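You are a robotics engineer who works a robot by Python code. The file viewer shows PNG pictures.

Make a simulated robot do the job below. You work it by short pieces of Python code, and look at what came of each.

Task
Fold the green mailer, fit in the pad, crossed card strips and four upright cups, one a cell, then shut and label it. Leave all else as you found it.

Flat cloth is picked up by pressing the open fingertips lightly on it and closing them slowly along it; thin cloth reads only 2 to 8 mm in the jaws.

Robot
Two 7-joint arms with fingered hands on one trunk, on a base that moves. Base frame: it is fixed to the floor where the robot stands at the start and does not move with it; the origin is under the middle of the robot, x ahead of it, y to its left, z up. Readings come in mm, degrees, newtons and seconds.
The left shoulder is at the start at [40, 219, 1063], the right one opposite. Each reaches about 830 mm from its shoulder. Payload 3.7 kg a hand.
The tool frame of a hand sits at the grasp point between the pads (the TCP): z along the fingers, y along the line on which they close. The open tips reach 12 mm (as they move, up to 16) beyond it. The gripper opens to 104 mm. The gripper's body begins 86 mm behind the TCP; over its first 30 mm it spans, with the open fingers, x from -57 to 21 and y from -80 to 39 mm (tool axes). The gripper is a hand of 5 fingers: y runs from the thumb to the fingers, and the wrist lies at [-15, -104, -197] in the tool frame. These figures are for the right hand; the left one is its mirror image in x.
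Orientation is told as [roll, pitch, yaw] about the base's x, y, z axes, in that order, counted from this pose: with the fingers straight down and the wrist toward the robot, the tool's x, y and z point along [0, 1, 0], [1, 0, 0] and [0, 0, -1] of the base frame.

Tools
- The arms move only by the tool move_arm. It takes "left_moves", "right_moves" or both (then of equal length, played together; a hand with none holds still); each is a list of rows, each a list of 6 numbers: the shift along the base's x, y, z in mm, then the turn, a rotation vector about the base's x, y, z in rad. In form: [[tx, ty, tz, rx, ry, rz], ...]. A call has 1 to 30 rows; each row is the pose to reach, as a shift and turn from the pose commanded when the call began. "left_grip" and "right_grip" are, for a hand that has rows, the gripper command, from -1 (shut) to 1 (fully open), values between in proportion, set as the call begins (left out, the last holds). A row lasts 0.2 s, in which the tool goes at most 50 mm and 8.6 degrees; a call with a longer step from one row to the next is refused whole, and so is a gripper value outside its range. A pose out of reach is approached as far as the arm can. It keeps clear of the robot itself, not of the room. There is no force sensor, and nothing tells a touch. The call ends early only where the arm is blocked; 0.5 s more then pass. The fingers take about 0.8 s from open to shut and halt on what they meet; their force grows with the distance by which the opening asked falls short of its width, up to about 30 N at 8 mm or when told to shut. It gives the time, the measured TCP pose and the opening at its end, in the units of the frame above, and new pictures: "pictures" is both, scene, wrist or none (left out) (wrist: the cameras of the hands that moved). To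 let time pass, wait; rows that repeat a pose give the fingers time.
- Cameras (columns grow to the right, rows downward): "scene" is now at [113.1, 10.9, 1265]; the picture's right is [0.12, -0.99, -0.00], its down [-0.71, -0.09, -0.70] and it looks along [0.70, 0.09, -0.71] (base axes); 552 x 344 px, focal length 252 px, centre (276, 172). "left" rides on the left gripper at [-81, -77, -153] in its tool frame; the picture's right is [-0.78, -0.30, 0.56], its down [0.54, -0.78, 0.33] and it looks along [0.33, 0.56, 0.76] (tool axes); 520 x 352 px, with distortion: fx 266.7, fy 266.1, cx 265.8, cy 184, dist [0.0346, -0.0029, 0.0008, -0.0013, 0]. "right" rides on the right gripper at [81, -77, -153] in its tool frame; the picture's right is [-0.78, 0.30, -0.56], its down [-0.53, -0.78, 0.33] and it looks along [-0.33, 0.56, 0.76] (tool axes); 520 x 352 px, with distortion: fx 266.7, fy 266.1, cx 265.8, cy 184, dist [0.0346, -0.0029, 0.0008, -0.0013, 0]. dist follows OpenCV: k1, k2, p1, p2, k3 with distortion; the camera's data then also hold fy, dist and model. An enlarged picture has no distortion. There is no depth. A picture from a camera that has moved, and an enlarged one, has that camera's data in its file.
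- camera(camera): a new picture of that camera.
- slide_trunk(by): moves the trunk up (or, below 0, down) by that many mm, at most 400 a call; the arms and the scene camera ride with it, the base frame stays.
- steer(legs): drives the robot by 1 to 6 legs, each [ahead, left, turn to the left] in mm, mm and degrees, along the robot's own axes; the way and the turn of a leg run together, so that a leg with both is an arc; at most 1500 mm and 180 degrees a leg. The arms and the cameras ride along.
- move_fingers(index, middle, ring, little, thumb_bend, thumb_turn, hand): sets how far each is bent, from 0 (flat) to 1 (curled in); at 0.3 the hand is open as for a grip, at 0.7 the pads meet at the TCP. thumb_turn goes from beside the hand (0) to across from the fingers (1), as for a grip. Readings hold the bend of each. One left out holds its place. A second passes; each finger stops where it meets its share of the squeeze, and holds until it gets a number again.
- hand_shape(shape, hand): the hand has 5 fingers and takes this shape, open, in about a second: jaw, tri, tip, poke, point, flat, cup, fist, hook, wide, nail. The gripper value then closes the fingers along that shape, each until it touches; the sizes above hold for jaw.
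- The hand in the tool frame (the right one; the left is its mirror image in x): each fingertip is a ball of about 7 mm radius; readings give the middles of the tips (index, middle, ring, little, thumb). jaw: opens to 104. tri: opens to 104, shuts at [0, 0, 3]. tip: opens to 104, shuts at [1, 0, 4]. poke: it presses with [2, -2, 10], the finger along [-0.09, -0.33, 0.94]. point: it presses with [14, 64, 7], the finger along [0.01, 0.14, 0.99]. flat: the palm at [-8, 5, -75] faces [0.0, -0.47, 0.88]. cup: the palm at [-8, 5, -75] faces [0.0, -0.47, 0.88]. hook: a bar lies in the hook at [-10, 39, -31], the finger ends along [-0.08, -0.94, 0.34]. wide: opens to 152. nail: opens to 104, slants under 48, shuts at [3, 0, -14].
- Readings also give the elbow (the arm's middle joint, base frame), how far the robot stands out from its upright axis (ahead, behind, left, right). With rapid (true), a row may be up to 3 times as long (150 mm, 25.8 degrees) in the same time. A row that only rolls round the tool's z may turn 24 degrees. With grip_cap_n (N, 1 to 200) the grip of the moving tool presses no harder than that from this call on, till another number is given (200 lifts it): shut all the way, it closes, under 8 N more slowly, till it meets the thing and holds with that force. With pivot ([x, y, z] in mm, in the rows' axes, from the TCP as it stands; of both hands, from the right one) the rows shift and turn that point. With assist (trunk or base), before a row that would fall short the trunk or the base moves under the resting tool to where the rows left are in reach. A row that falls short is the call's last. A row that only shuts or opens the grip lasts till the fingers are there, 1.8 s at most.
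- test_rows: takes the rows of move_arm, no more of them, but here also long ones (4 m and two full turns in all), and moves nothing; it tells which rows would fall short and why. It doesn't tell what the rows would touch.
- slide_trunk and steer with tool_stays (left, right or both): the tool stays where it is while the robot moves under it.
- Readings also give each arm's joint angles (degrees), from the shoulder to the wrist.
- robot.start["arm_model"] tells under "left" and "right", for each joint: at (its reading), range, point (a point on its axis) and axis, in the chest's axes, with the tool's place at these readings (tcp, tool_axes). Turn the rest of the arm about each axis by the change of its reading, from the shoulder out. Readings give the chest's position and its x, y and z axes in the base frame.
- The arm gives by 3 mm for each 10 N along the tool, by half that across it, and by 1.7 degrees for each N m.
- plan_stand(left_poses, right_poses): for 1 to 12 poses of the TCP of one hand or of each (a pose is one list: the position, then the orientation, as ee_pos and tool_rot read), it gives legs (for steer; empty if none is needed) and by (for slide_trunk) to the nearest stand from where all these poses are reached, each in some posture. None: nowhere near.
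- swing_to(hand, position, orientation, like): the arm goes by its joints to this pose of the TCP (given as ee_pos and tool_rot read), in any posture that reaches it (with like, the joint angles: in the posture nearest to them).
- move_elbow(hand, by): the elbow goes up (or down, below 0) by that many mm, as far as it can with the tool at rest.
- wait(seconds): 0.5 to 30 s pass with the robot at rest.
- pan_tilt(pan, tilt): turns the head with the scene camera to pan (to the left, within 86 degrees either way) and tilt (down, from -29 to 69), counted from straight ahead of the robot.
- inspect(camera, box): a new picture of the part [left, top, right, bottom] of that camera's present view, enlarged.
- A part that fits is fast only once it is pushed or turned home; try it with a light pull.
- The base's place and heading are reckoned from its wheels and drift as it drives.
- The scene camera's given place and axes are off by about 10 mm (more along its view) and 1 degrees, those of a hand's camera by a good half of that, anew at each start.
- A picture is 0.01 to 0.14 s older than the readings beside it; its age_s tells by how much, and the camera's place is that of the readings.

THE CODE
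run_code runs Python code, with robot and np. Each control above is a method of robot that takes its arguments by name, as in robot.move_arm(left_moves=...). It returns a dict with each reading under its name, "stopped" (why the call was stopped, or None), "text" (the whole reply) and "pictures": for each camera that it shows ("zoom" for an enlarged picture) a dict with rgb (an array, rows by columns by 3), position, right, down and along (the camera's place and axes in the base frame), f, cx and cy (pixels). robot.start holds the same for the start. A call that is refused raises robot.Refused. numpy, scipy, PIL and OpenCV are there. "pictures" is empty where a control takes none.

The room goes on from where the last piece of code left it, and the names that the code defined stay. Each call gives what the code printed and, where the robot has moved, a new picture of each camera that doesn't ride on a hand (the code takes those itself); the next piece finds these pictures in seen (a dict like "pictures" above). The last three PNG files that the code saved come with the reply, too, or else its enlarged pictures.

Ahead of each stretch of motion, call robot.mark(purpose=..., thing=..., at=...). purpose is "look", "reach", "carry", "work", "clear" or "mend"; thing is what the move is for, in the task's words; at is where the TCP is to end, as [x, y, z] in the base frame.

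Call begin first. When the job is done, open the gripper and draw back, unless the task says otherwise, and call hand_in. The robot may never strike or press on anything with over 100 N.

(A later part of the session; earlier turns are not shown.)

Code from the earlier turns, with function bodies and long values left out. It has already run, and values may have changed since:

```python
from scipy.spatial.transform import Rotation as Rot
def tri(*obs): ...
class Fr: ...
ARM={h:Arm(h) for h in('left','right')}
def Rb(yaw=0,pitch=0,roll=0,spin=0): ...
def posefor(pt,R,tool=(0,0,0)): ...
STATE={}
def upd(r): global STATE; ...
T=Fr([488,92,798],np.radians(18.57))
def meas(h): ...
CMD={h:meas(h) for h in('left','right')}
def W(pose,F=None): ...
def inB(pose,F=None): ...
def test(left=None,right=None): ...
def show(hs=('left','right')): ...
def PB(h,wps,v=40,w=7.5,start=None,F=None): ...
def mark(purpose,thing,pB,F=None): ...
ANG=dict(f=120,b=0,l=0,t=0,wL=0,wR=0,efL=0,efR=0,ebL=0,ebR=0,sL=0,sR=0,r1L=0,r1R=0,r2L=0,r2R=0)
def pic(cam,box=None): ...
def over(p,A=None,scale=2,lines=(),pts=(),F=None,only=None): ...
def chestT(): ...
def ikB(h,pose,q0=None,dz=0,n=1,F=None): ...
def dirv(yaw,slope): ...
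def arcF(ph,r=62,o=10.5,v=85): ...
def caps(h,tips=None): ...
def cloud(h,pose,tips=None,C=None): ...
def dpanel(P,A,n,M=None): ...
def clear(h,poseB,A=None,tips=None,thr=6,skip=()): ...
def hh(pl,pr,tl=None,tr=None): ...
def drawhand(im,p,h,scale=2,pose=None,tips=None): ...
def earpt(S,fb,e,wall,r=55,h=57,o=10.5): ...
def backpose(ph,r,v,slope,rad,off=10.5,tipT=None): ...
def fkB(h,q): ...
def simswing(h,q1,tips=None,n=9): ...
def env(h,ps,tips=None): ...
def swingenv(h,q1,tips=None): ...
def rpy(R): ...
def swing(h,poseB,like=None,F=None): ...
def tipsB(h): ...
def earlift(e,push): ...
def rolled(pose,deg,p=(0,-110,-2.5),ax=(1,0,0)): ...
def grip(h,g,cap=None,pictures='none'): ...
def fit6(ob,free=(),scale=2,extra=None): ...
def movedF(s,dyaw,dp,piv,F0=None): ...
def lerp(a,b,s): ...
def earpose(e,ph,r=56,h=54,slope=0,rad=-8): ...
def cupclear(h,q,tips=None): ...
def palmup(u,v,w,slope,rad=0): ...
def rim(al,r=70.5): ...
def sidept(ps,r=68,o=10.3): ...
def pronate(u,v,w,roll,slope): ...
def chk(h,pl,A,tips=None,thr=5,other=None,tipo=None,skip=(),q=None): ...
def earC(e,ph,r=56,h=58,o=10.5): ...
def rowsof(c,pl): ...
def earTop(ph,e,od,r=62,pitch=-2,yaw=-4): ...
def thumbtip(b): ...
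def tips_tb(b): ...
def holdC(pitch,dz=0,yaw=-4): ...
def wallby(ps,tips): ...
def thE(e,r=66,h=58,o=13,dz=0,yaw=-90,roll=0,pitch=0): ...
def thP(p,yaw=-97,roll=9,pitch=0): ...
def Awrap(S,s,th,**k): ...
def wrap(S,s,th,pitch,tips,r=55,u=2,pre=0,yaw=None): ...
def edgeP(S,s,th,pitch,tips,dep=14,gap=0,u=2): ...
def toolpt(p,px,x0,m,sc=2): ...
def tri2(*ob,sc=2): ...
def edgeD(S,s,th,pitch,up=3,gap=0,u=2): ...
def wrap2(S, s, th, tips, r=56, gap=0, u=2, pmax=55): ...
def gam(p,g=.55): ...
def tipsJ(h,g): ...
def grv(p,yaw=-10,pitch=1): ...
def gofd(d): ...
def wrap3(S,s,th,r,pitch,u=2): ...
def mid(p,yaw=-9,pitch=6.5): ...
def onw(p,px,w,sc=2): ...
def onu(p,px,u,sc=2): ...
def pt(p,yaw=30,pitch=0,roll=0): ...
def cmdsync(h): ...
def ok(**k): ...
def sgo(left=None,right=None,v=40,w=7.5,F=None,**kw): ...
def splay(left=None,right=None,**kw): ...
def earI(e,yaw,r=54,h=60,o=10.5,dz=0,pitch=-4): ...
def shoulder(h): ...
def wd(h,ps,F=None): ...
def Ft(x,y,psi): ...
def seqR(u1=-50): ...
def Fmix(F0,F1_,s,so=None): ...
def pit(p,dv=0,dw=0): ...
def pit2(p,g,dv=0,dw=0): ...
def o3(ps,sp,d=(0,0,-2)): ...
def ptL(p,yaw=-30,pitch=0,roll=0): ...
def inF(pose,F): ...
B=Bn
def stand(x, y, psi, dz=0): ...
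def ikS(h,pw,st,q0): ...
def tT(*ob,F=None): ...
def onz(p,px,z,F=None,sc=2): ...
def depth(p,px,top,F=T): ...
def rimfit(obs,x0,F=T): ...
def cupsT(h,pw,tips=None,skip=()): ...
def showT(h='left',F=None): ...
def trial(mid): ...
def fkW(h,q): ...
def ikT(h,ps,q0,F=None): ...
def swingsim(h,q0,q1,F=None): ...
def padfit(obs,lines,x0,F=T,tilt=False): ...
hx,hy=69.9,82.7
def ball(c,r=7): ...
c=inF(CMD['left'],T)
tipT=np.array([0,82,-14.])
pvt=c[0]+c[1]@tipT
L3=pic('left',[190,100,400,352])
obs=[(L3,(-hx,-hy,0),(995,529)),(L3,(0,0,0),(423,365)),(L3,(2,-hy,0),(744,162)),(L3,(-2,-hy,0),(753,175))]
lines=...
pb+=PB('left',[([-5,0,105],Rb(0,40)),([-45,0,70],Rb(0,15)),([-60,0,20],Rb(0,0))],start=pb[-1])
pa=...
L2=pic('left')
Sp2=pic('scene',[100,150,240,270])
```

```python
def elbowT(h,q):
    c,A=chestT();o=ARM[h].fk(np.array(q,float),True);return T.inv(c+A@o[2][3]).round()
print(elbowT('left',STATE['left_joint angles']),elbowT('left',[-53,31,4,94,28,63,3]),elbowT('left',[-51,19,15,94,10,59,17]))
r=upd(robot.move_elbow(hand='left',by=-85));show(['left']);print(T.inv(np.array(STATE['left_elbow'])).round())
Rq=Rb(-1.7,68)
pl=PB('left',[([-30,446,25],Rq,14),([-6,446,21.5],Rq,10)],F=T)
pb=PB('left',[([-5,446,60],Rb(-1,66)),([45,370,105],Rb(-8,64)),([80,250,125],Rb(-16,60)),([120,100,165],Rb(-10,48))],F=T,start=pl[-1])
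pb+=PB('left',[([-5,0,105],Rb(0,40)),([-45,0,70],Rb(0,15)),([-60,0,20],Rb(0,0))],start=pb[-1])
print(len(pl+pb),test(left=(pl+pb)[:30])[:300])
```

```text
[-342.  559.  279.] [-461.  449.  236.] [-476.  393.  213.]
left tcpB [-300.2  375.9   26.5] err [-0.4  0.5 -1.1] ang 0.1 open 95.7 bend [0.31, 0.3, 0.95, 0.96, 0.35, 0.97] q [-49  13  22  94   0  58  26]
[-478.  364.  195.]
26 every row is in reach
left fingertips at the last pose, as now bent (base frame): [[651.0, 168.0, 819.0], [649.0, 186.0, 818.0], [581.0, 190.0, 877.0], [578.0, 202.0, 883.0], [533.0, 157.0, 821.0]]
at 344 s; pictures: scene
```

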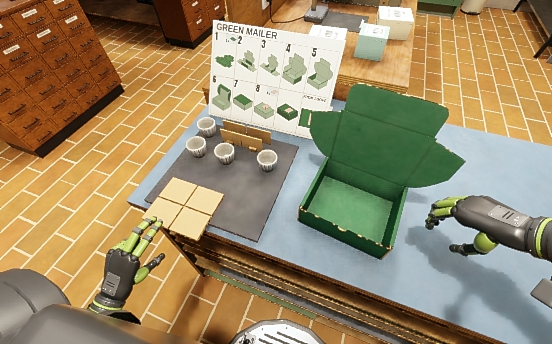

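```python
splay(left=pl,lg=-.1,grip_cap_n=12);showT()
sgo(left=[([-6,446,21.3],Rq,.05)],F=T,lg=-1,grip_cap_n=12);showT()
L2=pic('left');Sp2=pic('scene',[110,160,240,260]);over(gam(L2,.8),None).save('b.png');over(Sp2,None).save('a.png')
```

```text
left tcpB [-247.5  385.    15.8] err [ 1.   0.8 -1.3] ang 0.2 open 46.5 bend [0.52, 0.51, 0.95, 0.96, 0.53, 1.0] q [-41  15  19  92  -1  53  25]
left tcp [ -4.9 446.6  20.2] err [ 1.1  0.6 -1.3] open 46.5 tips [[9.9, 437.2, 46.4], [10.7, 455.2, 47.7], [-58.9, 473.4, 34.8], [-64.2, 484.2, 35.9], [-13.6, 447.0, -9.4]]
left tcpB [-247.8  384.6   16.1] err [ 0.7  0.3 -0.8] ang 0.7 open 6.6 bend [0.69, 0.68, 1.0, 1.0, 0.66, 1.0] q [-41  15  19  91  -1  53  25]
left tcp [ -5.3 446.2  20.5] err [ 0.7  0.2 -0.8] open 6.6 tips [[1.8, 436.2, 26.7], [2.9, 454.9, 26.8], [-64.5, 472.5, 37.0], [-69.1, 484.0, 37.6], [-7.8, 446.1, 6.7]]
at 351 s; pictures: scene, b.png, a.png
```

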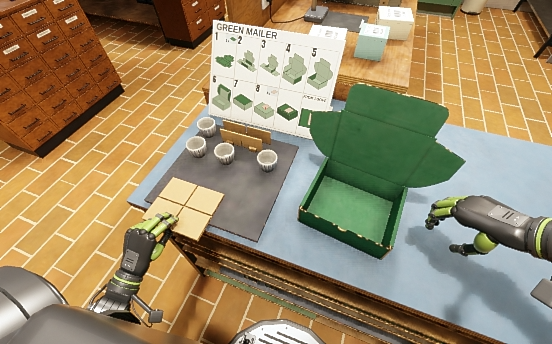

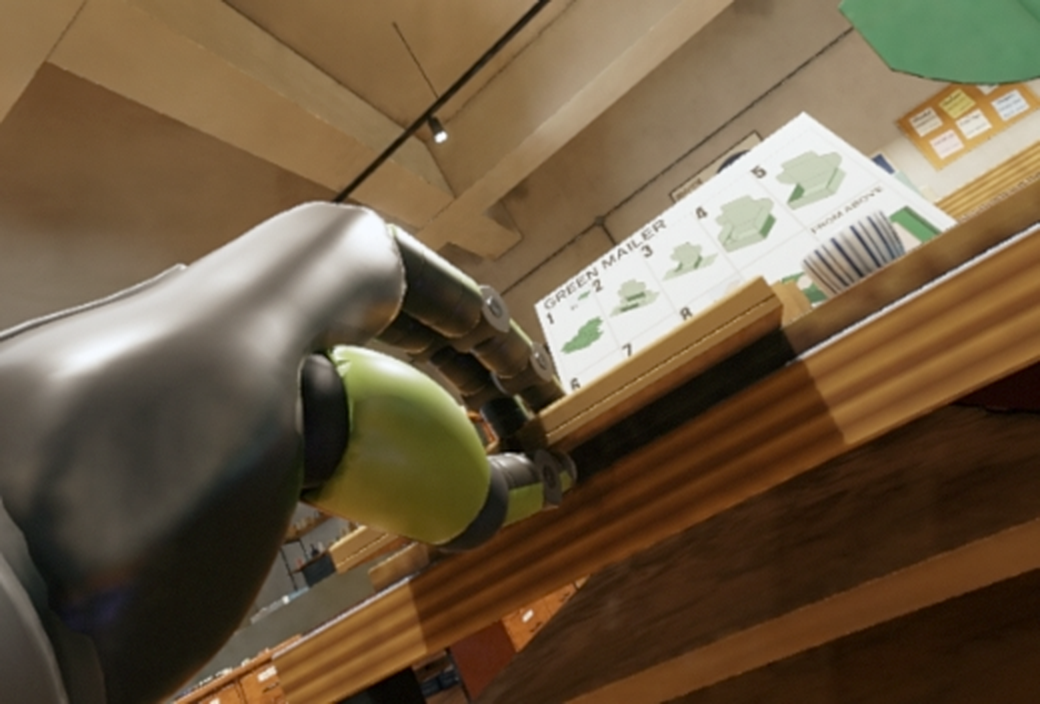

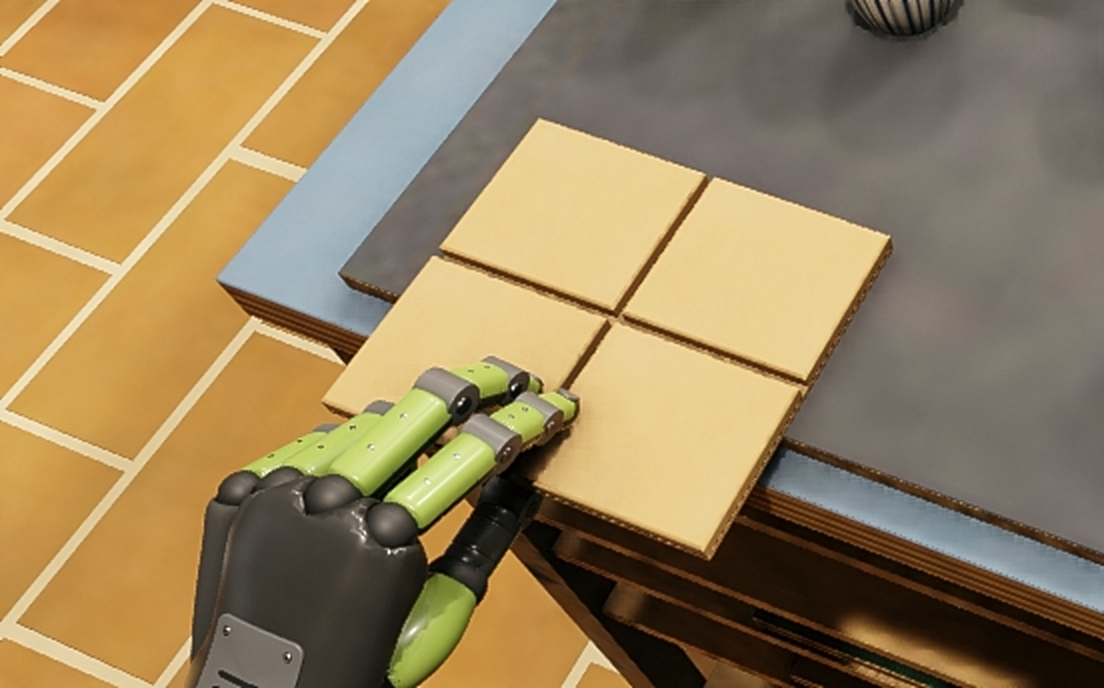

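```python
mark('carry','pad',[-5,0,105])
sgo(left=[([-6,446,45],Rq,10),([-4,440,105],Rb(-3,70),24),([25,370,150],Rb(-7,70),32),([50,270,165],Rb(-10,68),36)],F=T);showT()
S1=pic('scene');L2=pic('left');over(S1,ANG).save('a.png');over(gam(L2,.8),ANG).save('b.png')
```

```text
left tcpB [-164.   218.2  156.8] err [ 2.4 -0.6 -3.8] ang 0.3 open 5.5 bend [0.69, 0.68, 1.0, 1.0, 0.67, 1.0] q [-43  10   3 131  -8  19  18]
left tcp [ 52.3 269.1 161.2] err [ 2.3 -0.9 -3.8] open 5.5 tips [[57.9, 258.1, 167.4], [61.5, 276.4, 166.4], [-5.1, 304.8, 182.2], [-7.4, 316.5, 183.1], [50.8, 269.3, 149.9]]
at 353 s; pictures: scene, a.png, b.png
```

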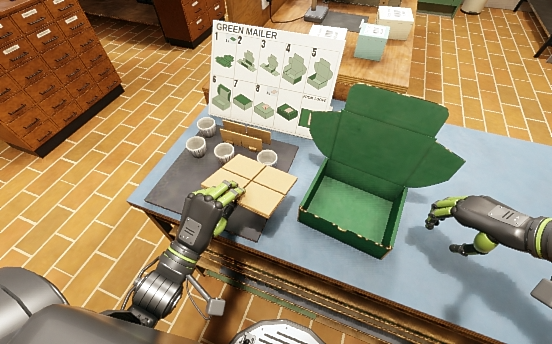

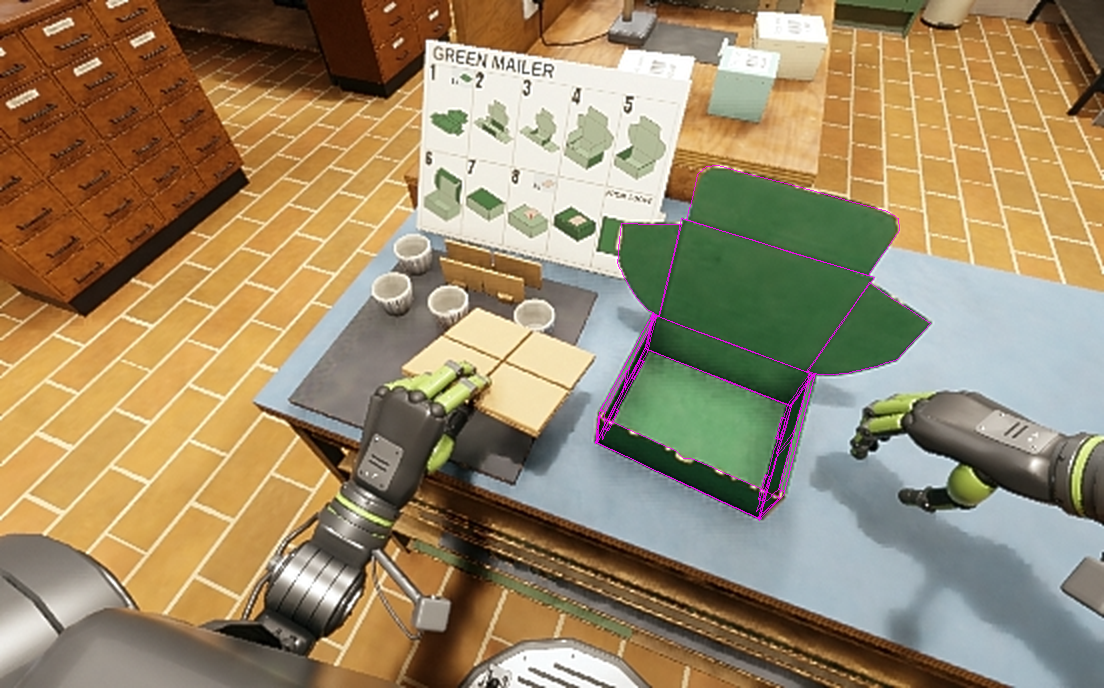

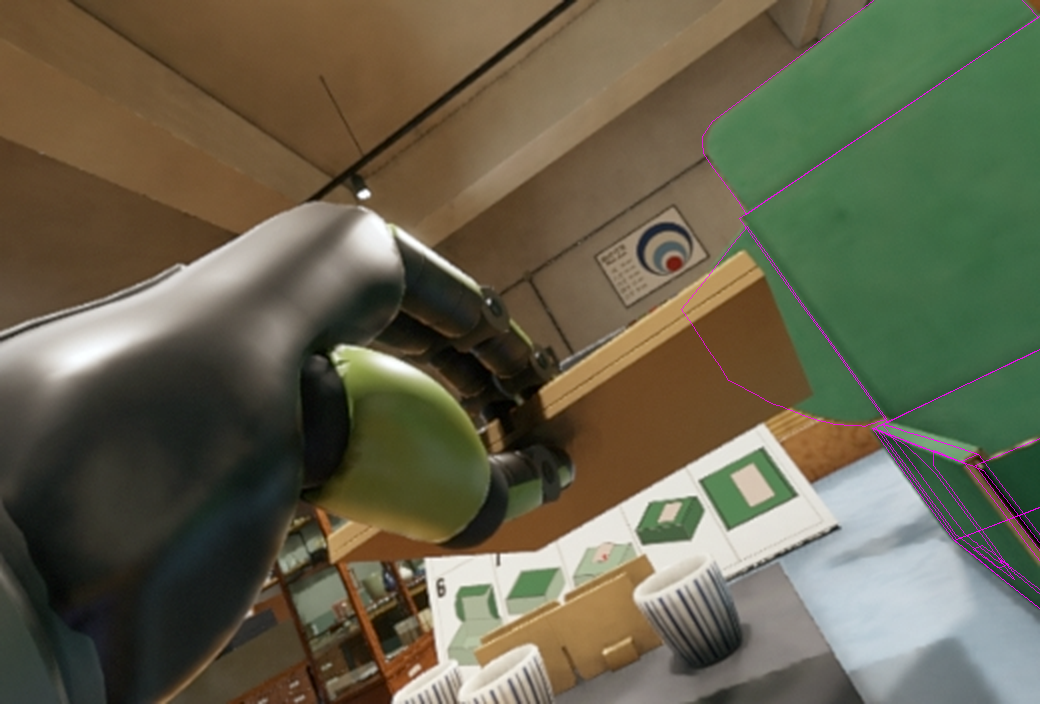

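```python
Sz=pic('scene',[190,140,310,230]);Sb=pic('scene',[285,140,425,270]);Rz=pic('right',[130,0,340,230])
over(Sz,None).save('a.png');over(gam(Sb,.7),ANG).save('b.png');over(gam(Rz,.7),ANG).save('c.png')
```

```text
at 353 s; pictures: a.png, b.png, c.png
```

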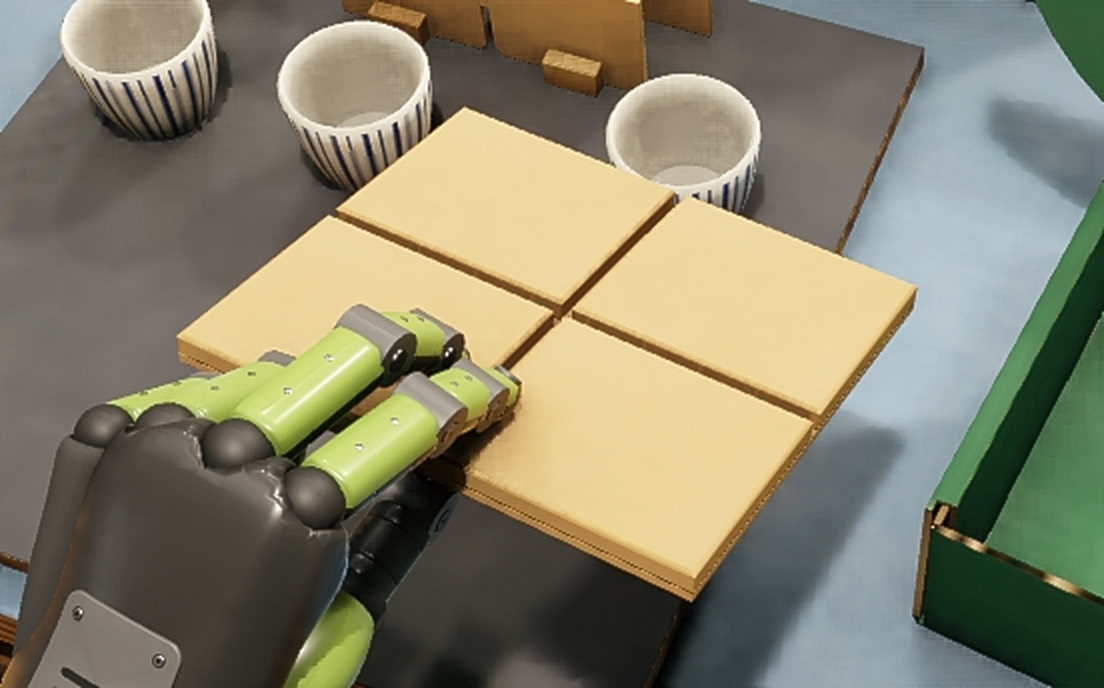

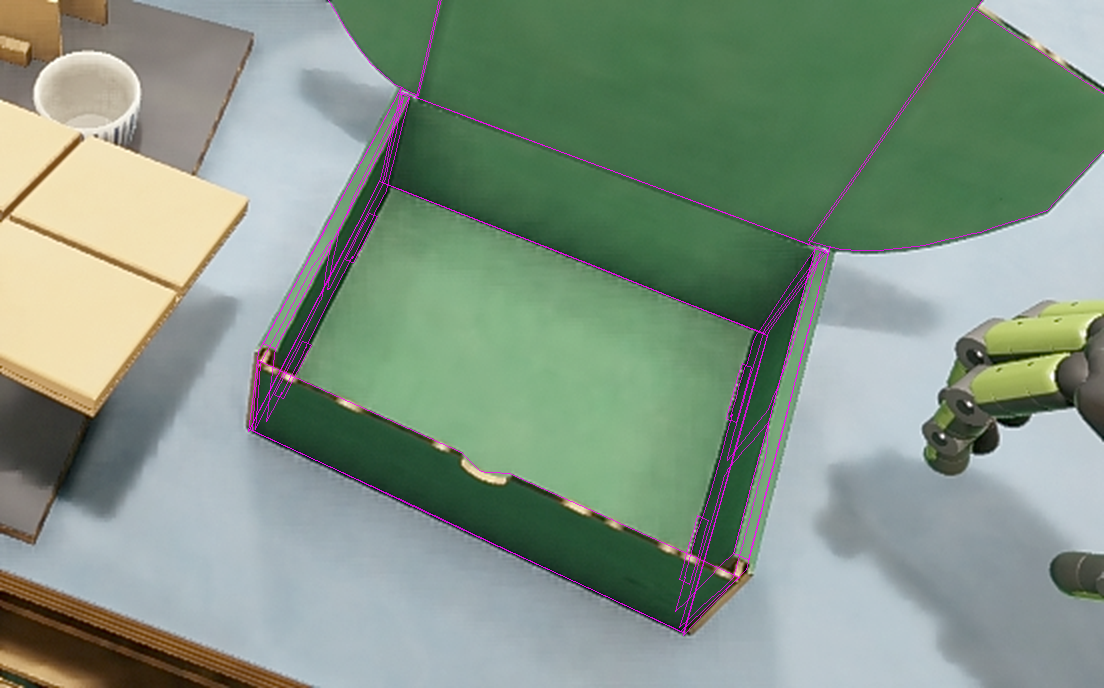

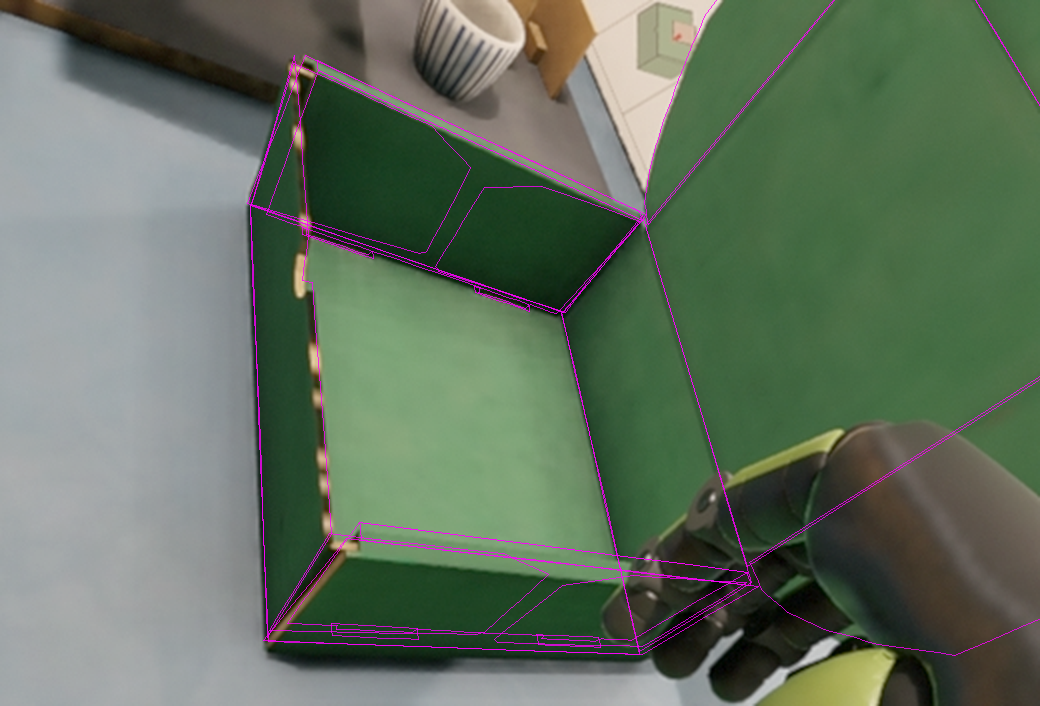

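```python
obs=[(Sz,(hx,hy,0),(465,108)),(Sz,(hx,-hy,0),(915,287)),(Sz,(-hx,-hy,0),(694,582)),(Sz,(-hx,hy,0),(178,338)),(Sz,(0,0,0),(563,312)),(L2,(-hx,-hy,0),(744,250)),(L2,(-hx,-hy,-7.7),(763,274)),(L2,(hx,-hy,-7.7),(812,396)),(L2,(-hx,hy,-7.7),(331,563))]
Rpad,tpad=padfit(obs,[],[100,260,130,-10,0,25],tilt=True)
p,R=inF(meas('left'),T);Gp=(R.T@(tpad-p),R.T@Rpad);print(Gp[0].round(1),Gp[1].round(2))
def handfor(t,Rp,G): 
    R=Rp@G[1].T;return t-R@G[0],R
def padpose(al,ub,wb=0,v=0,yaw=0):
    # far bottom edge at (ub,wb), near edge raised by al
    Rp=Rot.from_euler('yz',[al,yaw],degrees=True).as_matrix();return np.array([ub,v,wb])-Rp@np.array([hx,0,-7.7]),Rp
tsh=np.array(STATE['left_fingertips'])
for al in(55,50,45,42,38,35):
    ps=handfor(*padpose(al,76),Gp);print(al,ps[0].round(),np.degrees(np.arctan2(ps[1][0,2],-ps[1][2,2])).round(),(ps[0]+tsh@ps[1].T).round()[[0,4]].tolist(),clear('left',ps,ANG,tsh,18),wd('left',ps))
```

```text
[100.3 259.  150.5  -9.5  -2.   16. ] 2.4
[-1.6  8.3 49.5] [[ 0.01  1.    0.03]
 [ 0.1  -0.03  0.99]
 [ 0.99 -0.01 -0.1 ]]
55 [ 11.   2. 101.] 29.0 [[20.0, -8.0, 101.0], [3.0, 2.0, 93.0]] [] 388
50 [ 2.  2. 95.] 34.0 [[12.0, -8.0, 96.0], [-5.0, 2.0, 86.0]] [] 386
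45 [-6.  2. 88.] 39.0 [[4.0, -8.0, 90.0], [-12.0, 2.0, 79.0]] [] 388
42 [-10.   2.  84.] 42.0 [[-1.0, -8.0, 86.0], [-16.0, 2.0, 74.0]] [] 392
38 [-16.   2.  77.] 46.0 [[-7.0, -8.0, 80.0], [-21.0, 2.0, 68.0]] ['front-th 13'] 399
35 [-20.   2.  73.] 49.0 [[-11.0, -8.0, 76.0], [-25.0, 2.0, 62.0]] ['front-th 5'] 406
at 353 s; pictures: none, as the robot has not moved
```

```python
X,res=tri((Sz,443/2,521/2),(L2,548/2,475/2));p,R=meas('left');print('IP hub tool',(R.T@(X-p)).round(1),res,'tip',tsh[4])
for n,a_,b_,r_ in caps('left',tsh):
    if n in('th','t4'): print(n,a_.round(),b_.round(),r_)
Rz=pic('right');over(gam(Rz,.7),None).save('c.png')
Sz2=pic('scene',[190,175,260,245]);over(gam(Sz2,.6),None).save('a.png')
```

```text
IP hub tool [ -9.4 -20.9 -17.2] [0.2, 0.2] tip [  0.  -11.1   2.8]
th [ -5. -25. -88.] [ -3. -25. -54.] 15
th [ -3. -25. -54.] [ -1. -26. -12.] 10
t4 [ -1. -26. -12.] [  0. -11.   3.] 7.5
at 353 s; pictures: c.png, a.png
```

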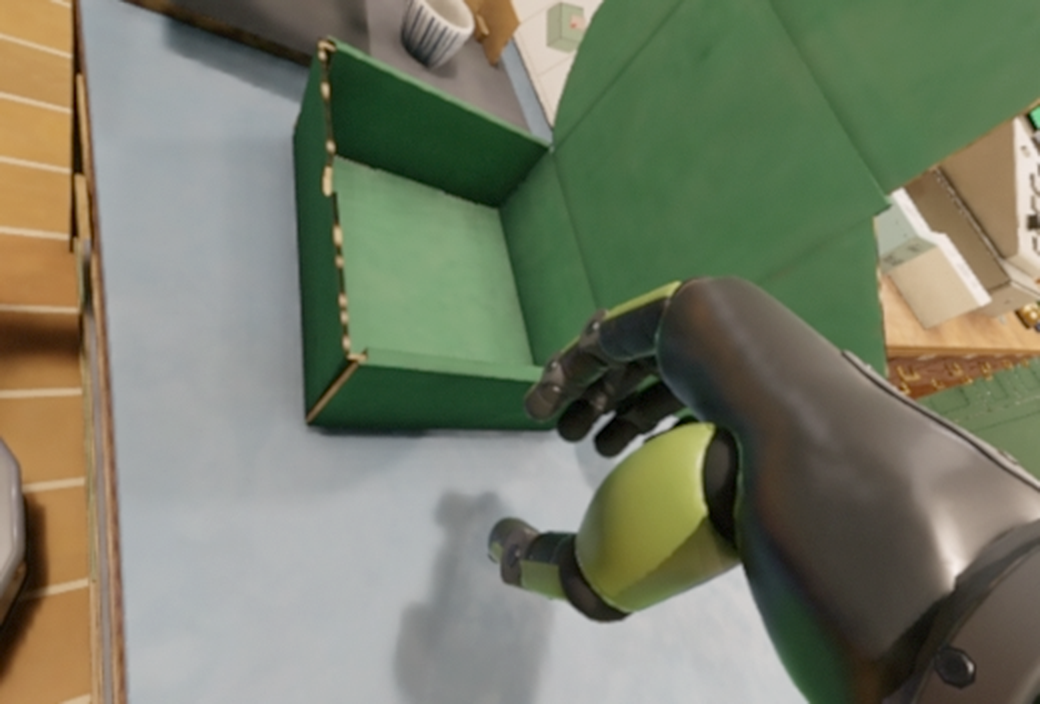

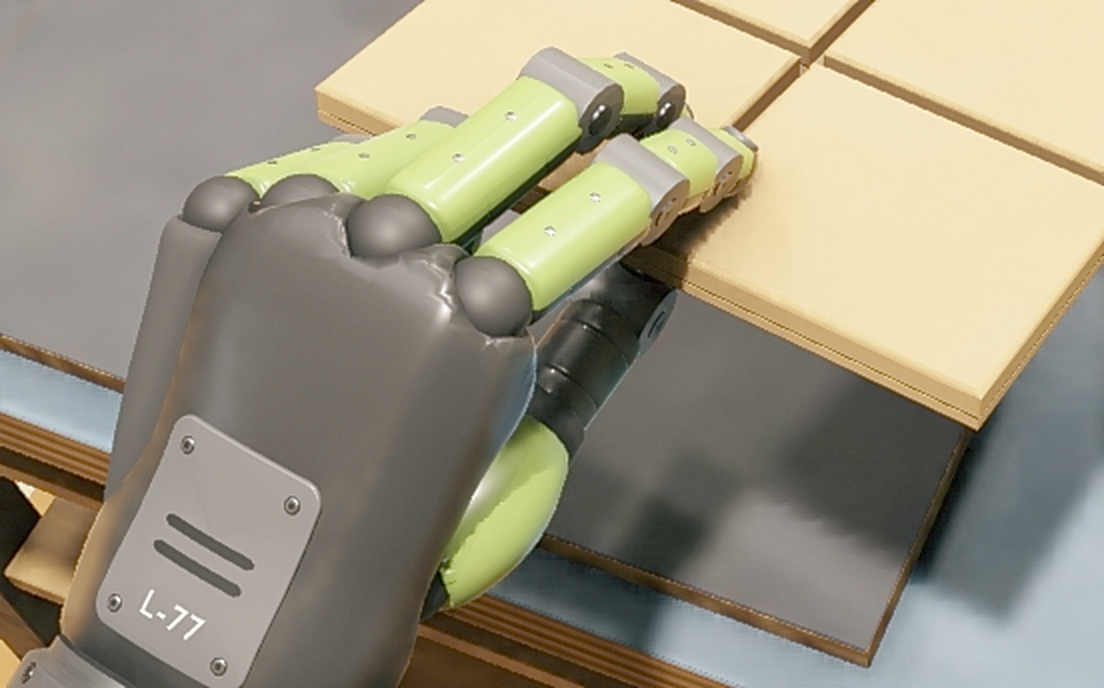

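```python
def capsL(tips):
    C=[c for c in caps('left',tips) if c[0] not in('th','t4')]
    t=np.array(tips[4]);ip=np.array([0,-21,-17.])
    return C+[('t4',ip,t,8.5),('th',np.array([-3,-24,-45.]),ip,10.5),('th',np.array([-5,-25,-85.]),np.array([-3,-25,-58.]),17)]
tfo=tsh.copy();tfo[0]=[-7,83,-14];tfo[1]=[10,83,-14]
def clr(ps,C,names=('front',)):
    P,Rr,N=cloud('left',ps,None,C);o=[]
    for n in names:
        d,_=dpanel(P,ANG,n);d=d-Rr;o.append((n,N[d.argmin()],round(d.min(),1)))
    return o
def ride(al,p,ub=83,s=4):
    a=np.radians(al);Cc=np.array([ub-139.7*np.cos(a),2,139.7*np.sin(a)]);g=np.radians(26+p)
    return posefor(Cc-8.5*np.array([np.cos(g),0,np.sin(g)])+s*np.array([np.sin(g),0,-np.cos(g)]),Rb(0,p),tsh[4])
for al in(36,31,26,21,16,12,8):
    for p in np.arange(45,-15,-1):
        ps=ride(al,p);c=clr(ps,capsL(tfo))
        if c[0][2]>3.5 and (ps[0]+ps[1]@np.array([0,-25,-58.]))[0]>-92-20*(al>25): break
    tp=ps[0]+tfo@ps[1].T;a=np.radians(al);gap=(tp[0]-[83,0,0])@[np.sin(a),0,np.cos(a)]-7.7-7
    print(al,p,ps[0].round(),tp[4].round(),'finger gap',gap.round(),c,clr(ps,capsL(tfo),('lid','back')))
```

```text
36 45 [-23.   2.  83.] [-29.   2.  73.] finger gap 74.0 [('front', np.str_('th'), np.float64(14.1))] [('lid', np.str_('t0'), np.float64(49.8)), ('back', np.str_('t0'), np.float64(85.9))]
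31 44 [-30.   2.  72.] [-36.   2.  63.] finger gap 73.0 [('front', np.str_('th'), np.float64(4.3))] [('lid', np.str_('t0'), np.float64(55.6)), ('back', np.str_('t0'), np.float64(81.5))]
26 32 [-36.   2.  60.] [-44.   2.  52.] finger gap 65.0 [('front', np.str_('th'), np.float64(3.9))] [('lid', np.str_('t0'), np.float64(49.0)), ('back', np.str_('t0'), np.float64(60.9))]
21 18 [-41.   2.  47.] [-51.   2.  41.] finger gap 48.0 [('front', np.str_('th'), np.float64(4.2))] [('lid', np.str_('t0'), np.float64(43.4)), ('back', np.str_('t0'), np.float64(44.1))]
16 6 [-46.   2.  35.] [-56.   2.  31.] finger gap 27.0 [('front', np.str_('th'), np.float64(4.1))] [('lid', np.str_('t0'), np.float64(46.1)), ('back', np.str_('t0'), np.float64(42.1))]
12 -1 [-49.   2.  24.] [-60.   2.  22.] finger gap 11.0 [('front', np.str_('th'), np.float64(4.2))] [('lid', np.str_('f1'), np.float64(50.1)), ('back', np.str_('t0'), np.float64(43.3))]
8 -5 [-51.   2.  14.] [-62.   2.  13.] finger gap -1.0 [('front', np.str_('th'), np.float64(3.9))] [('lid', np.str_('f1'), np.float64(51.3)), ('back', np.str_('t0'), np.float64(45.0))]
at 353 s; pictures: none, as the robot has not moved
```

```python
Lw=[([-110,110,162],Rb(0,66),40),([-66,10,158],Rb(0,60),35),handfor(*padpose(36,62,55),Gp)+(26,),handfor(*padpose(40,75,12),Gp)+(16,)]
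pl=PB('left',Lw)
for p in pl:
    ps=inB(p);t=ps[0]+ps[1]@Gp[0];R=ps[1]@Gp[1];cs_=np.array([[hx,hy,-7.7],[hx,-hy,-7.7],[-hx,-hy,-7.7]])@R.T+t
    print(ps[0].round(),cs_.round().tolist(),clear('left',ps,ANG,tsh,12),hh(ps,inB(meas('right')),tsh,None))
splay(left=pl)
Sb=pic('scene',[285,140,425,270]);Rz=pic('right',[130,0,340,230]);L2=pic('left')
def padlines(G=None,h='left'):
    G=G or Gp;p,R=meas(h);t=p+R@G[0];Rp=R@G[1];return [np.array([[hx,hy,z],[hx,-hy,z],[-hx,-hy,z],[-hx,hy,z],[hx,hy,z]])@Rp.T+t for z in(0,-7.7)]
over(gam(Sb,.7),ANG,lines=padlines(),only=['base','front','roll']).save('a.png');over(gam(Rz,.7),ANG,lines=padlines(),only=['base','front','roll']).save('b.png');over(gam(L2,.7),ANG,lines=padlines(),only=['base','front','roll']).save('c.png')
```

```text
[-147.  184.  162.] [[-34.0, 263.0, 121.0], [-34.0, 98.0, 125.0], [-168.0, 99.0, 165.0]] [] t0-f0 319
[-130.  150.  162.] [[-17.0, 230.0, 120.0], [-16.0, 65.0, 125.0], [-149.0, 65.0, 166.0]] [] t0-f0 281
[-113.  117.  162.] [[-2.0, 198.0, 118.0], [1.0, 33.0, 123.0], [-132.0, 32.0, 166.0]] [] t0-f0 245
[-99.  82. 162.] [[11.0, 164.0, 116.0], [15.0, -2.0, 121.0], [-118.0, -3.0, 166.0]] [] t0-f0 207
[-87.  44. 161.] [[21.0, 126.0, 112.0], [25.0, -40.0, 117.0], [-106.0, -41.0, 166.0]] [] t0-f0 168
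[-74.  16. 159.] [[33.0, 97.0, 106.0], [36.0, -68.0, 111.0], [-92.0, -69.0, 165.0]] [] t0-f0 138
[-56.   7. 153.] [[47.0, 89.0, 93.0], [50.0, -77.0, 97.0], [-74.0, -78.0, 160.0]] [] f0-f0 126
[-36.   3. 134.] [[60.0, 84.0, 62.0], [60.0, -82.0, 63.0], [-55.0, -82.0, 142.0]] [] f0-f0 119
[-26.   1. 119.] [[67.0, 82.0, 42.0], [67.0, -84.0, 42.0], [-44.0, -84.0, 128.0]] [] f0-f0 118
[-18.   1. 105.] [[72.0, 81.0, 26.0], [72.0, -84.0, 26.0], [-36.0, -84.0, 114.0]] [] palm-f0 115
[-14.   2.  93.] [[75.0, 83.0, 12.0], [75.0, -83.0, 12.0], [-32.0, -83.0, 102.0]] [] palm-f0 116
left tcpB [-16.2   0.3  92.6] err [-2.3 -1.8  0. ] ang 0.2 open 4.9 bend [0.69, 0.68, 1.0, 1.0, 0.67, 1.0] q [  10   11  -56  110  128   55 -118]
at 359 s; pictures: scene, a.png, b.png, c.png
```

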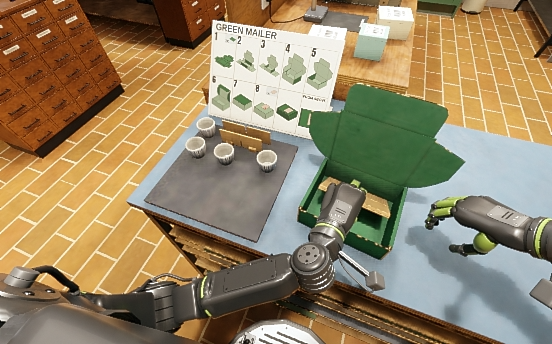

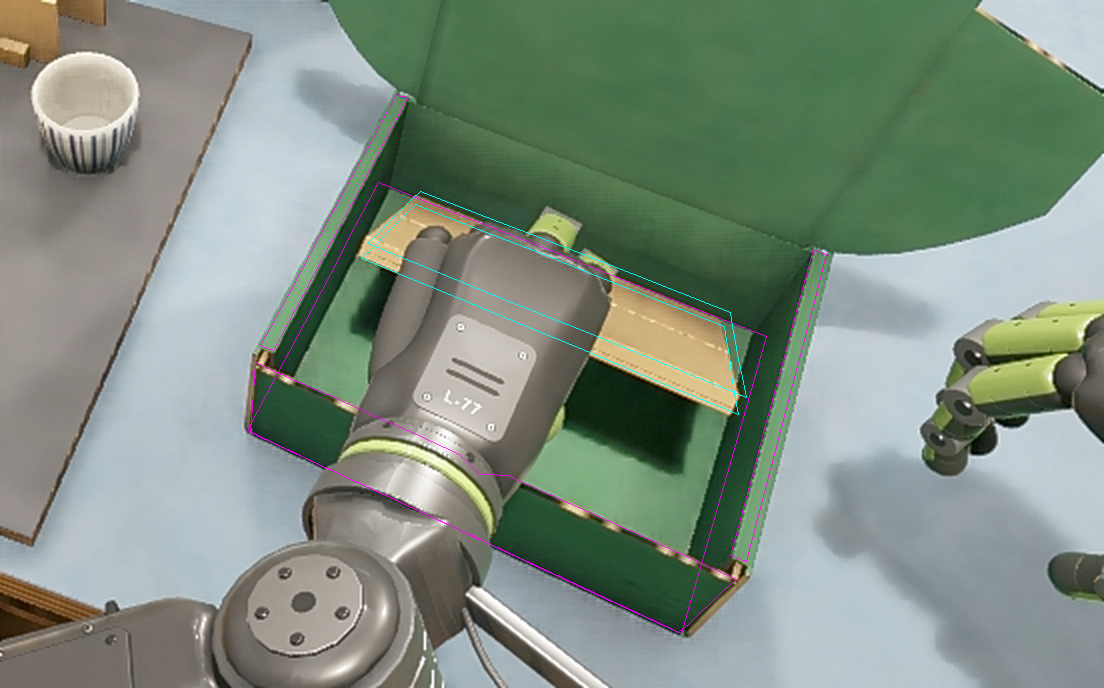

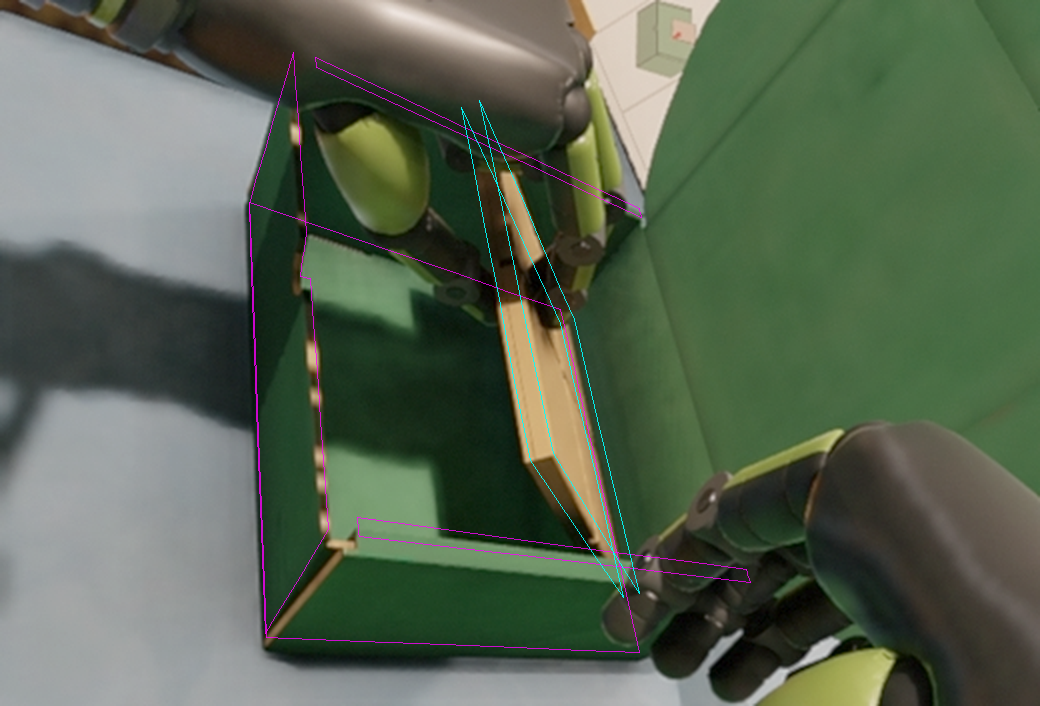

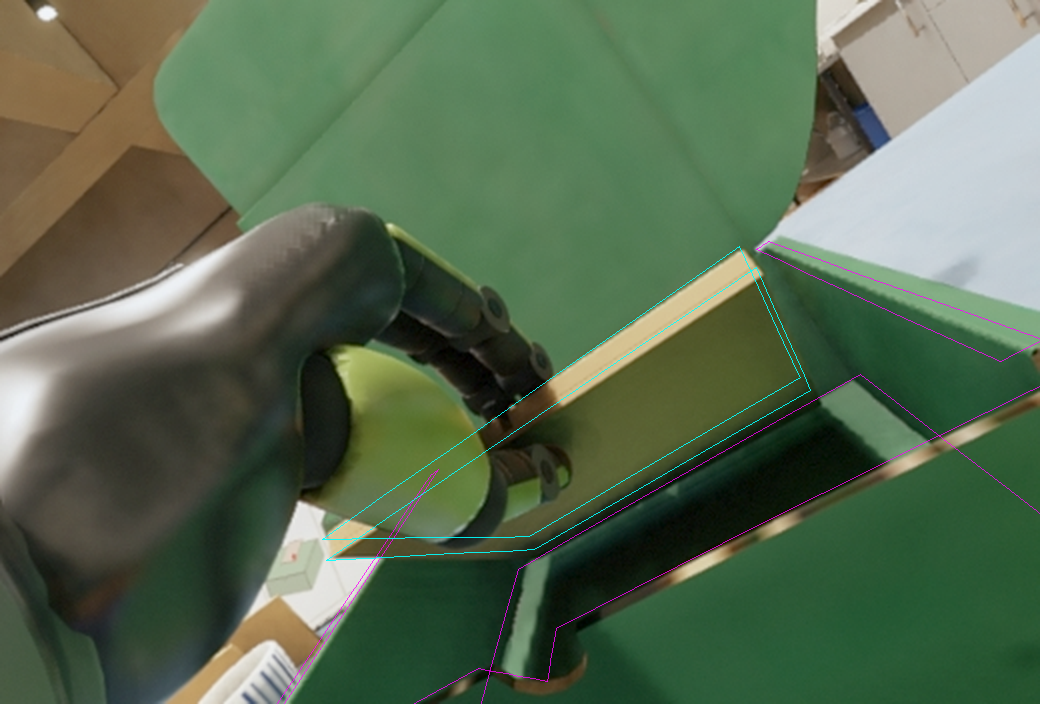

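```python
d1=PB('left',[handfor(*padpose(39,78,2,-1),Gp)+(6,),handfor(*padpose(37,79,-1,-1),Gp)+(4,)])
seq=[(31,40),(26,30),(21,17),(16,5),(12,-2),(9,-5)]
d2=PB('left',[ride(al,p) for al,p in seq],9,6,start=d1[-1])
print(len(d1),len(d2),test(left=d1+d2)[:300]);print(inB(d1[-1])[0])
```

```text
4 10 left hand would fall short: row 14 (row 14: the arm would meet the robot's body; short by 8.0 mm and 4.0 degrees; another posture of the arm reaches the last pose; with assist the robot looks for a place from which the rows are in reach)
left fingertips at the last pose, as now bent (base frame): [[
[-14.06   1.13  74.83]
at 359 s; pictures: scene
```

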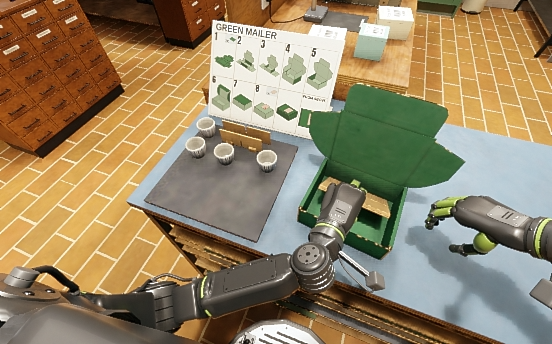

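```python
def ride(al,p,yaw=0,ub=83,s=4,v=1):
    a=np.radians(al);Cc=np.array([ub-139.7*np.cos(a),v,139.7*np.sin(a)]);g=np.radians(26+p)
    return posefor(Cc-8.5*np.array([np.cos(g),0,np.sin(g)])+s*np.array([np.sin(g),0,-np.cos(g)]),Rb(yaw,p),tsh[4])
for Y in(8,14,20):
    seq=[(31,40,0),(26,30,Y*.2),(21,17,Y*.5),(16,5,Y*.8),(12,-2,Y),(9,-5,Y)]
    d2=PB('left',[ride(*a) for a in seq],9,6,start=d1[-1])
    print(Y,len(d2),test(left=d1+d2)[:160]);print([clr(ride(*a),capsL(tfo))[0][2] for a in seq])
```

```text
8 10 every row is in reach
left fingertips at the last pose, as now bent (base frame): [[612.0, 165.0, 814.0], [605.0, 182.0, 813.0], [595.0, 195.0, 885.0], [591.0, 
[np.float64(7.4), np.float64(4.7), np.float64(4.0), np.float64(4.1), np.float64(4.9), np.float64(4.9)]
14 11 every row is in reach
left fingertips at the last pose, as now bent (base frame): [[612.0, 167.0, 814.0], [604.0, 183.0, 813.0], [592.0, 196.0, 885.0], [587.0, 
[np.float64(7.4), np.float64(4.4), np.float64(3.7), np.float64(4.1), np.float64(5.2), np.float64(5.3)]
20 11 every row is in reach
left fingertips at the last pose, as now bent (base frame): [[612.0, 170.0, 814.0], [602.0, 185.0, 813.0], [589.0, 196.0, 885.0], [583.0, 
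[np.float64(7.4), np.float64(4.2), np.float64(3.6), np.float64(4.3), np.float64(5.6), np.float64(5.8)]
at 359 s; pictures: scene
```

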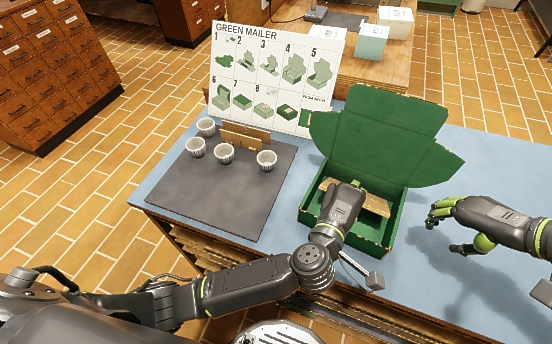

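```python
mark('carry','pad',[-51,2,16])
splay(left=d1)
r=upd(robot.move_fingers(index=.1,middle=.1,hand='left'));show(['left']);print(STATE['left_fingertips'],tipsB('left').round())
Sb=pic('scene',[285,140,425,270]);Rz=pic('right',[130,0,340,230]);L2=pic('left')
over(gam(Sb,.7),ANG,lines=padlines(),only=['base','front','roll']).save('a.png');over(gam(Rz,.7),ANG,lines=padlines(),only=['base','front','roll']).save('b.png');over(gam(L2,.7),ANG,lines=padlines(),only=['base','front','roll']).save('c.png')
```

```text
left tcpB [-12.7   1.3  74.4] err [ 1.4  0.2 -0.4] ang 0.2 open 5.4 bend [0.69, 0.68, 1.0, 1.0, 0.67, 1.0] q [   9   12  -57  106  120   52 -110]
left tcpB [-12.6   1.2  74.8] err [ 1.4  0.1 -0. ] ang 0.2 open 48.9 bend [0.35, 0.33, 1.0, 1.0, 0.68, 1.0] q [   9   12  -57  106  121   52 -110]
[[-14.0, 50.8, 5.2], [4.4, 51.5, 10.4], [25.2, -3.7, -66.1], [36.4, -4.4, -70.4], [0.0, -11.5, 2.4]] [[ 25. -14. 108.]
 [ 30.   4. 106.]
 [-63.  27. 118.]
 [-66.  38. 120.]
 [-19.   2.  65.]]
at 363 s; pictures: scene, a.png, b.png, c.png
```

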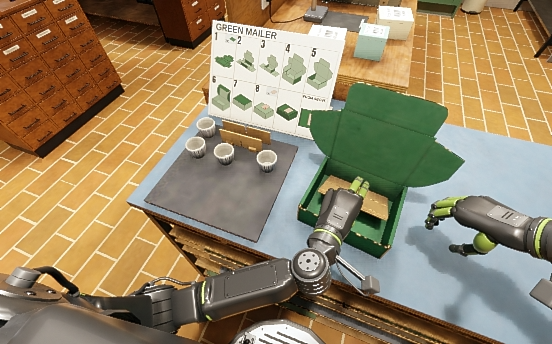

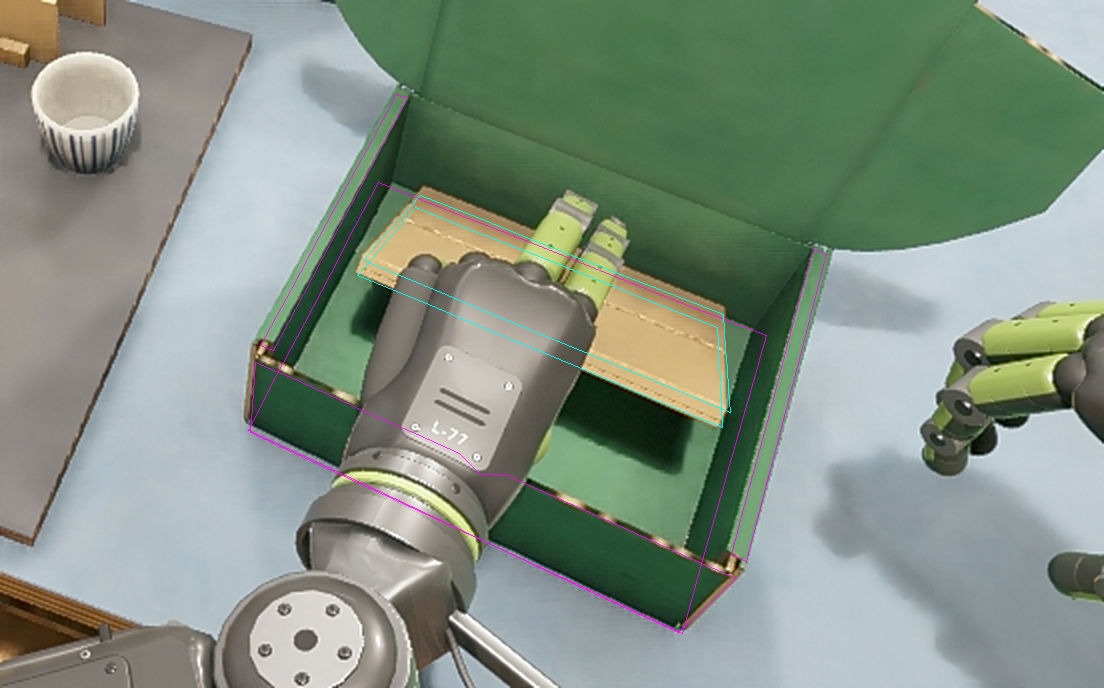

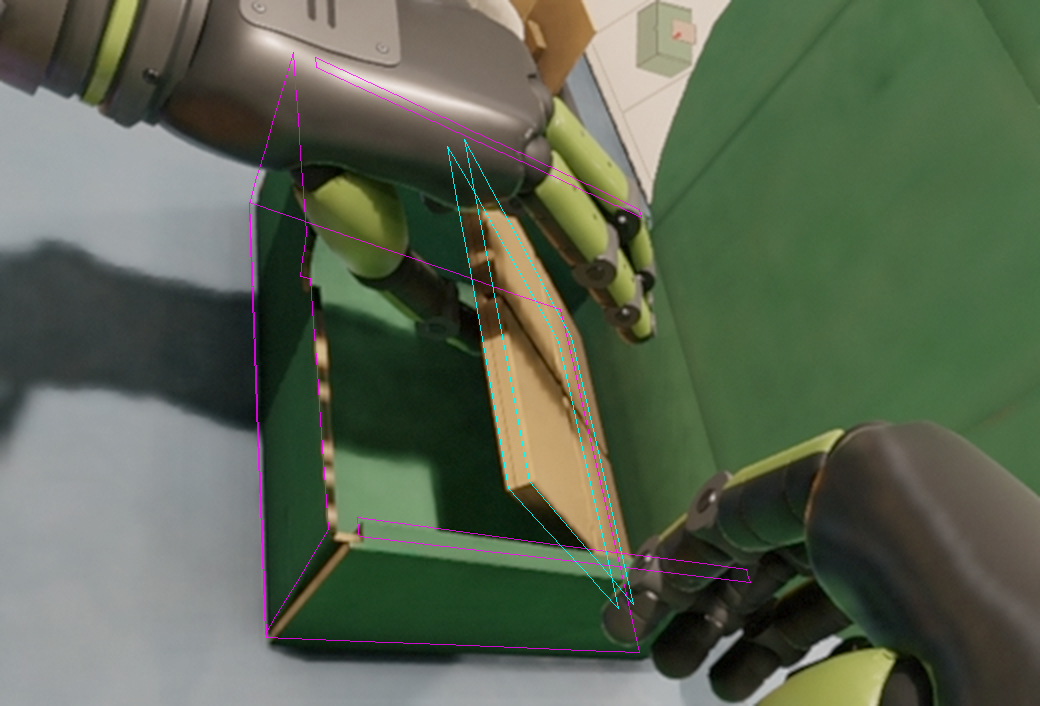

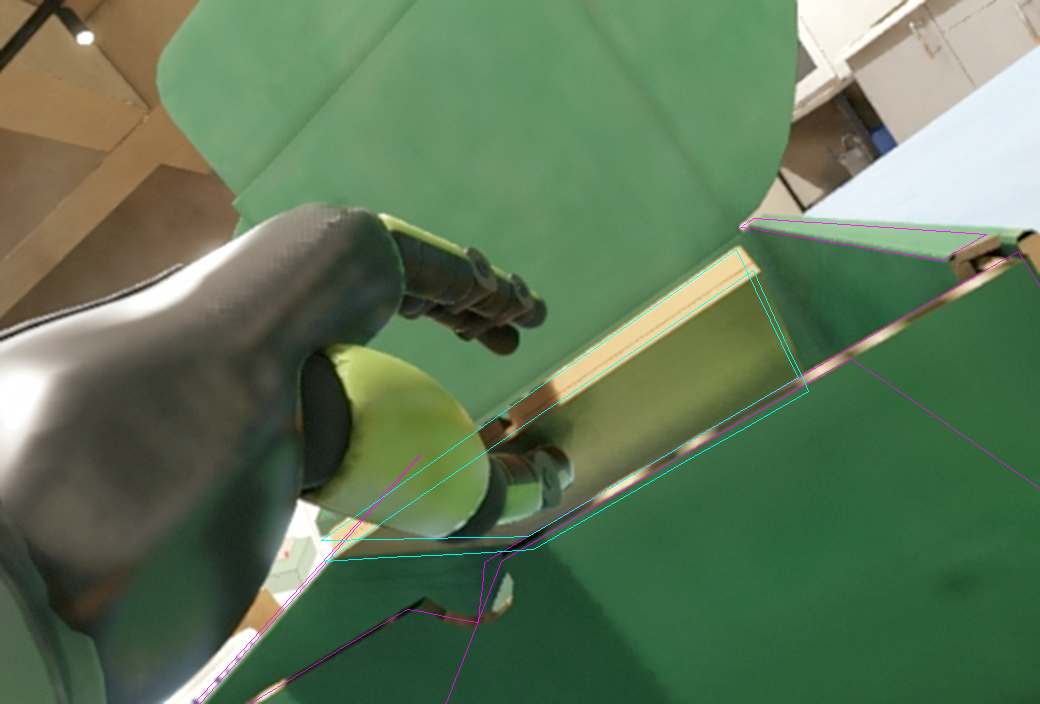

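```python
B=Fr(B(np.array([2.5,0,0.])),B.th-np.radians(.4))
Y=12;seq=[(31,40,0),(26,30,Y*.2),(21,17,Y*.5),(16,5,Y*.8)]
sgo(left=[ride(*a) for a in seq],v=9,w=6);print(STATE['left_fingertips'],tipsB('left').round())
Sb=pic('scene',[285,140,425,270]);Rz=pic('right',[130,0,340,230]);L2=pic('left')
over(gam(Sb,.7),ANG,only=['base','front','roll']).save('a.png');over(gam(Rz,.7),ANG,only=['base','front','roll']).save('b.png');over(gam(L2,.7),ANG,only=['base','front','roll']).save('c.png')
```

```text
left tcpB [-44.3   3.8  34.8] err [1.6 1.  0.4] ang 0.2 open 64.8 bend [0.23, 0.12, 1.0, 1.0, 0.67, 1.0] q [  16   -1  -47  105  160   88 -136]
[[-16.3, 66.1, -0.8], [0.3, 90.0, -4.6], [25.2, -3.7, -66.1], [36.4, -4.4, -70.4], [0.0, -11.5, 2.4]] [[ 23.  -2.  41.]
 [ 44.  19.  47.]
 [-58.  27. 100.]
 [-60.  38. 105.]
 [-55.   2.  31.]]
at 365 s; pictures: scene, a.png, b.png, c.png
```

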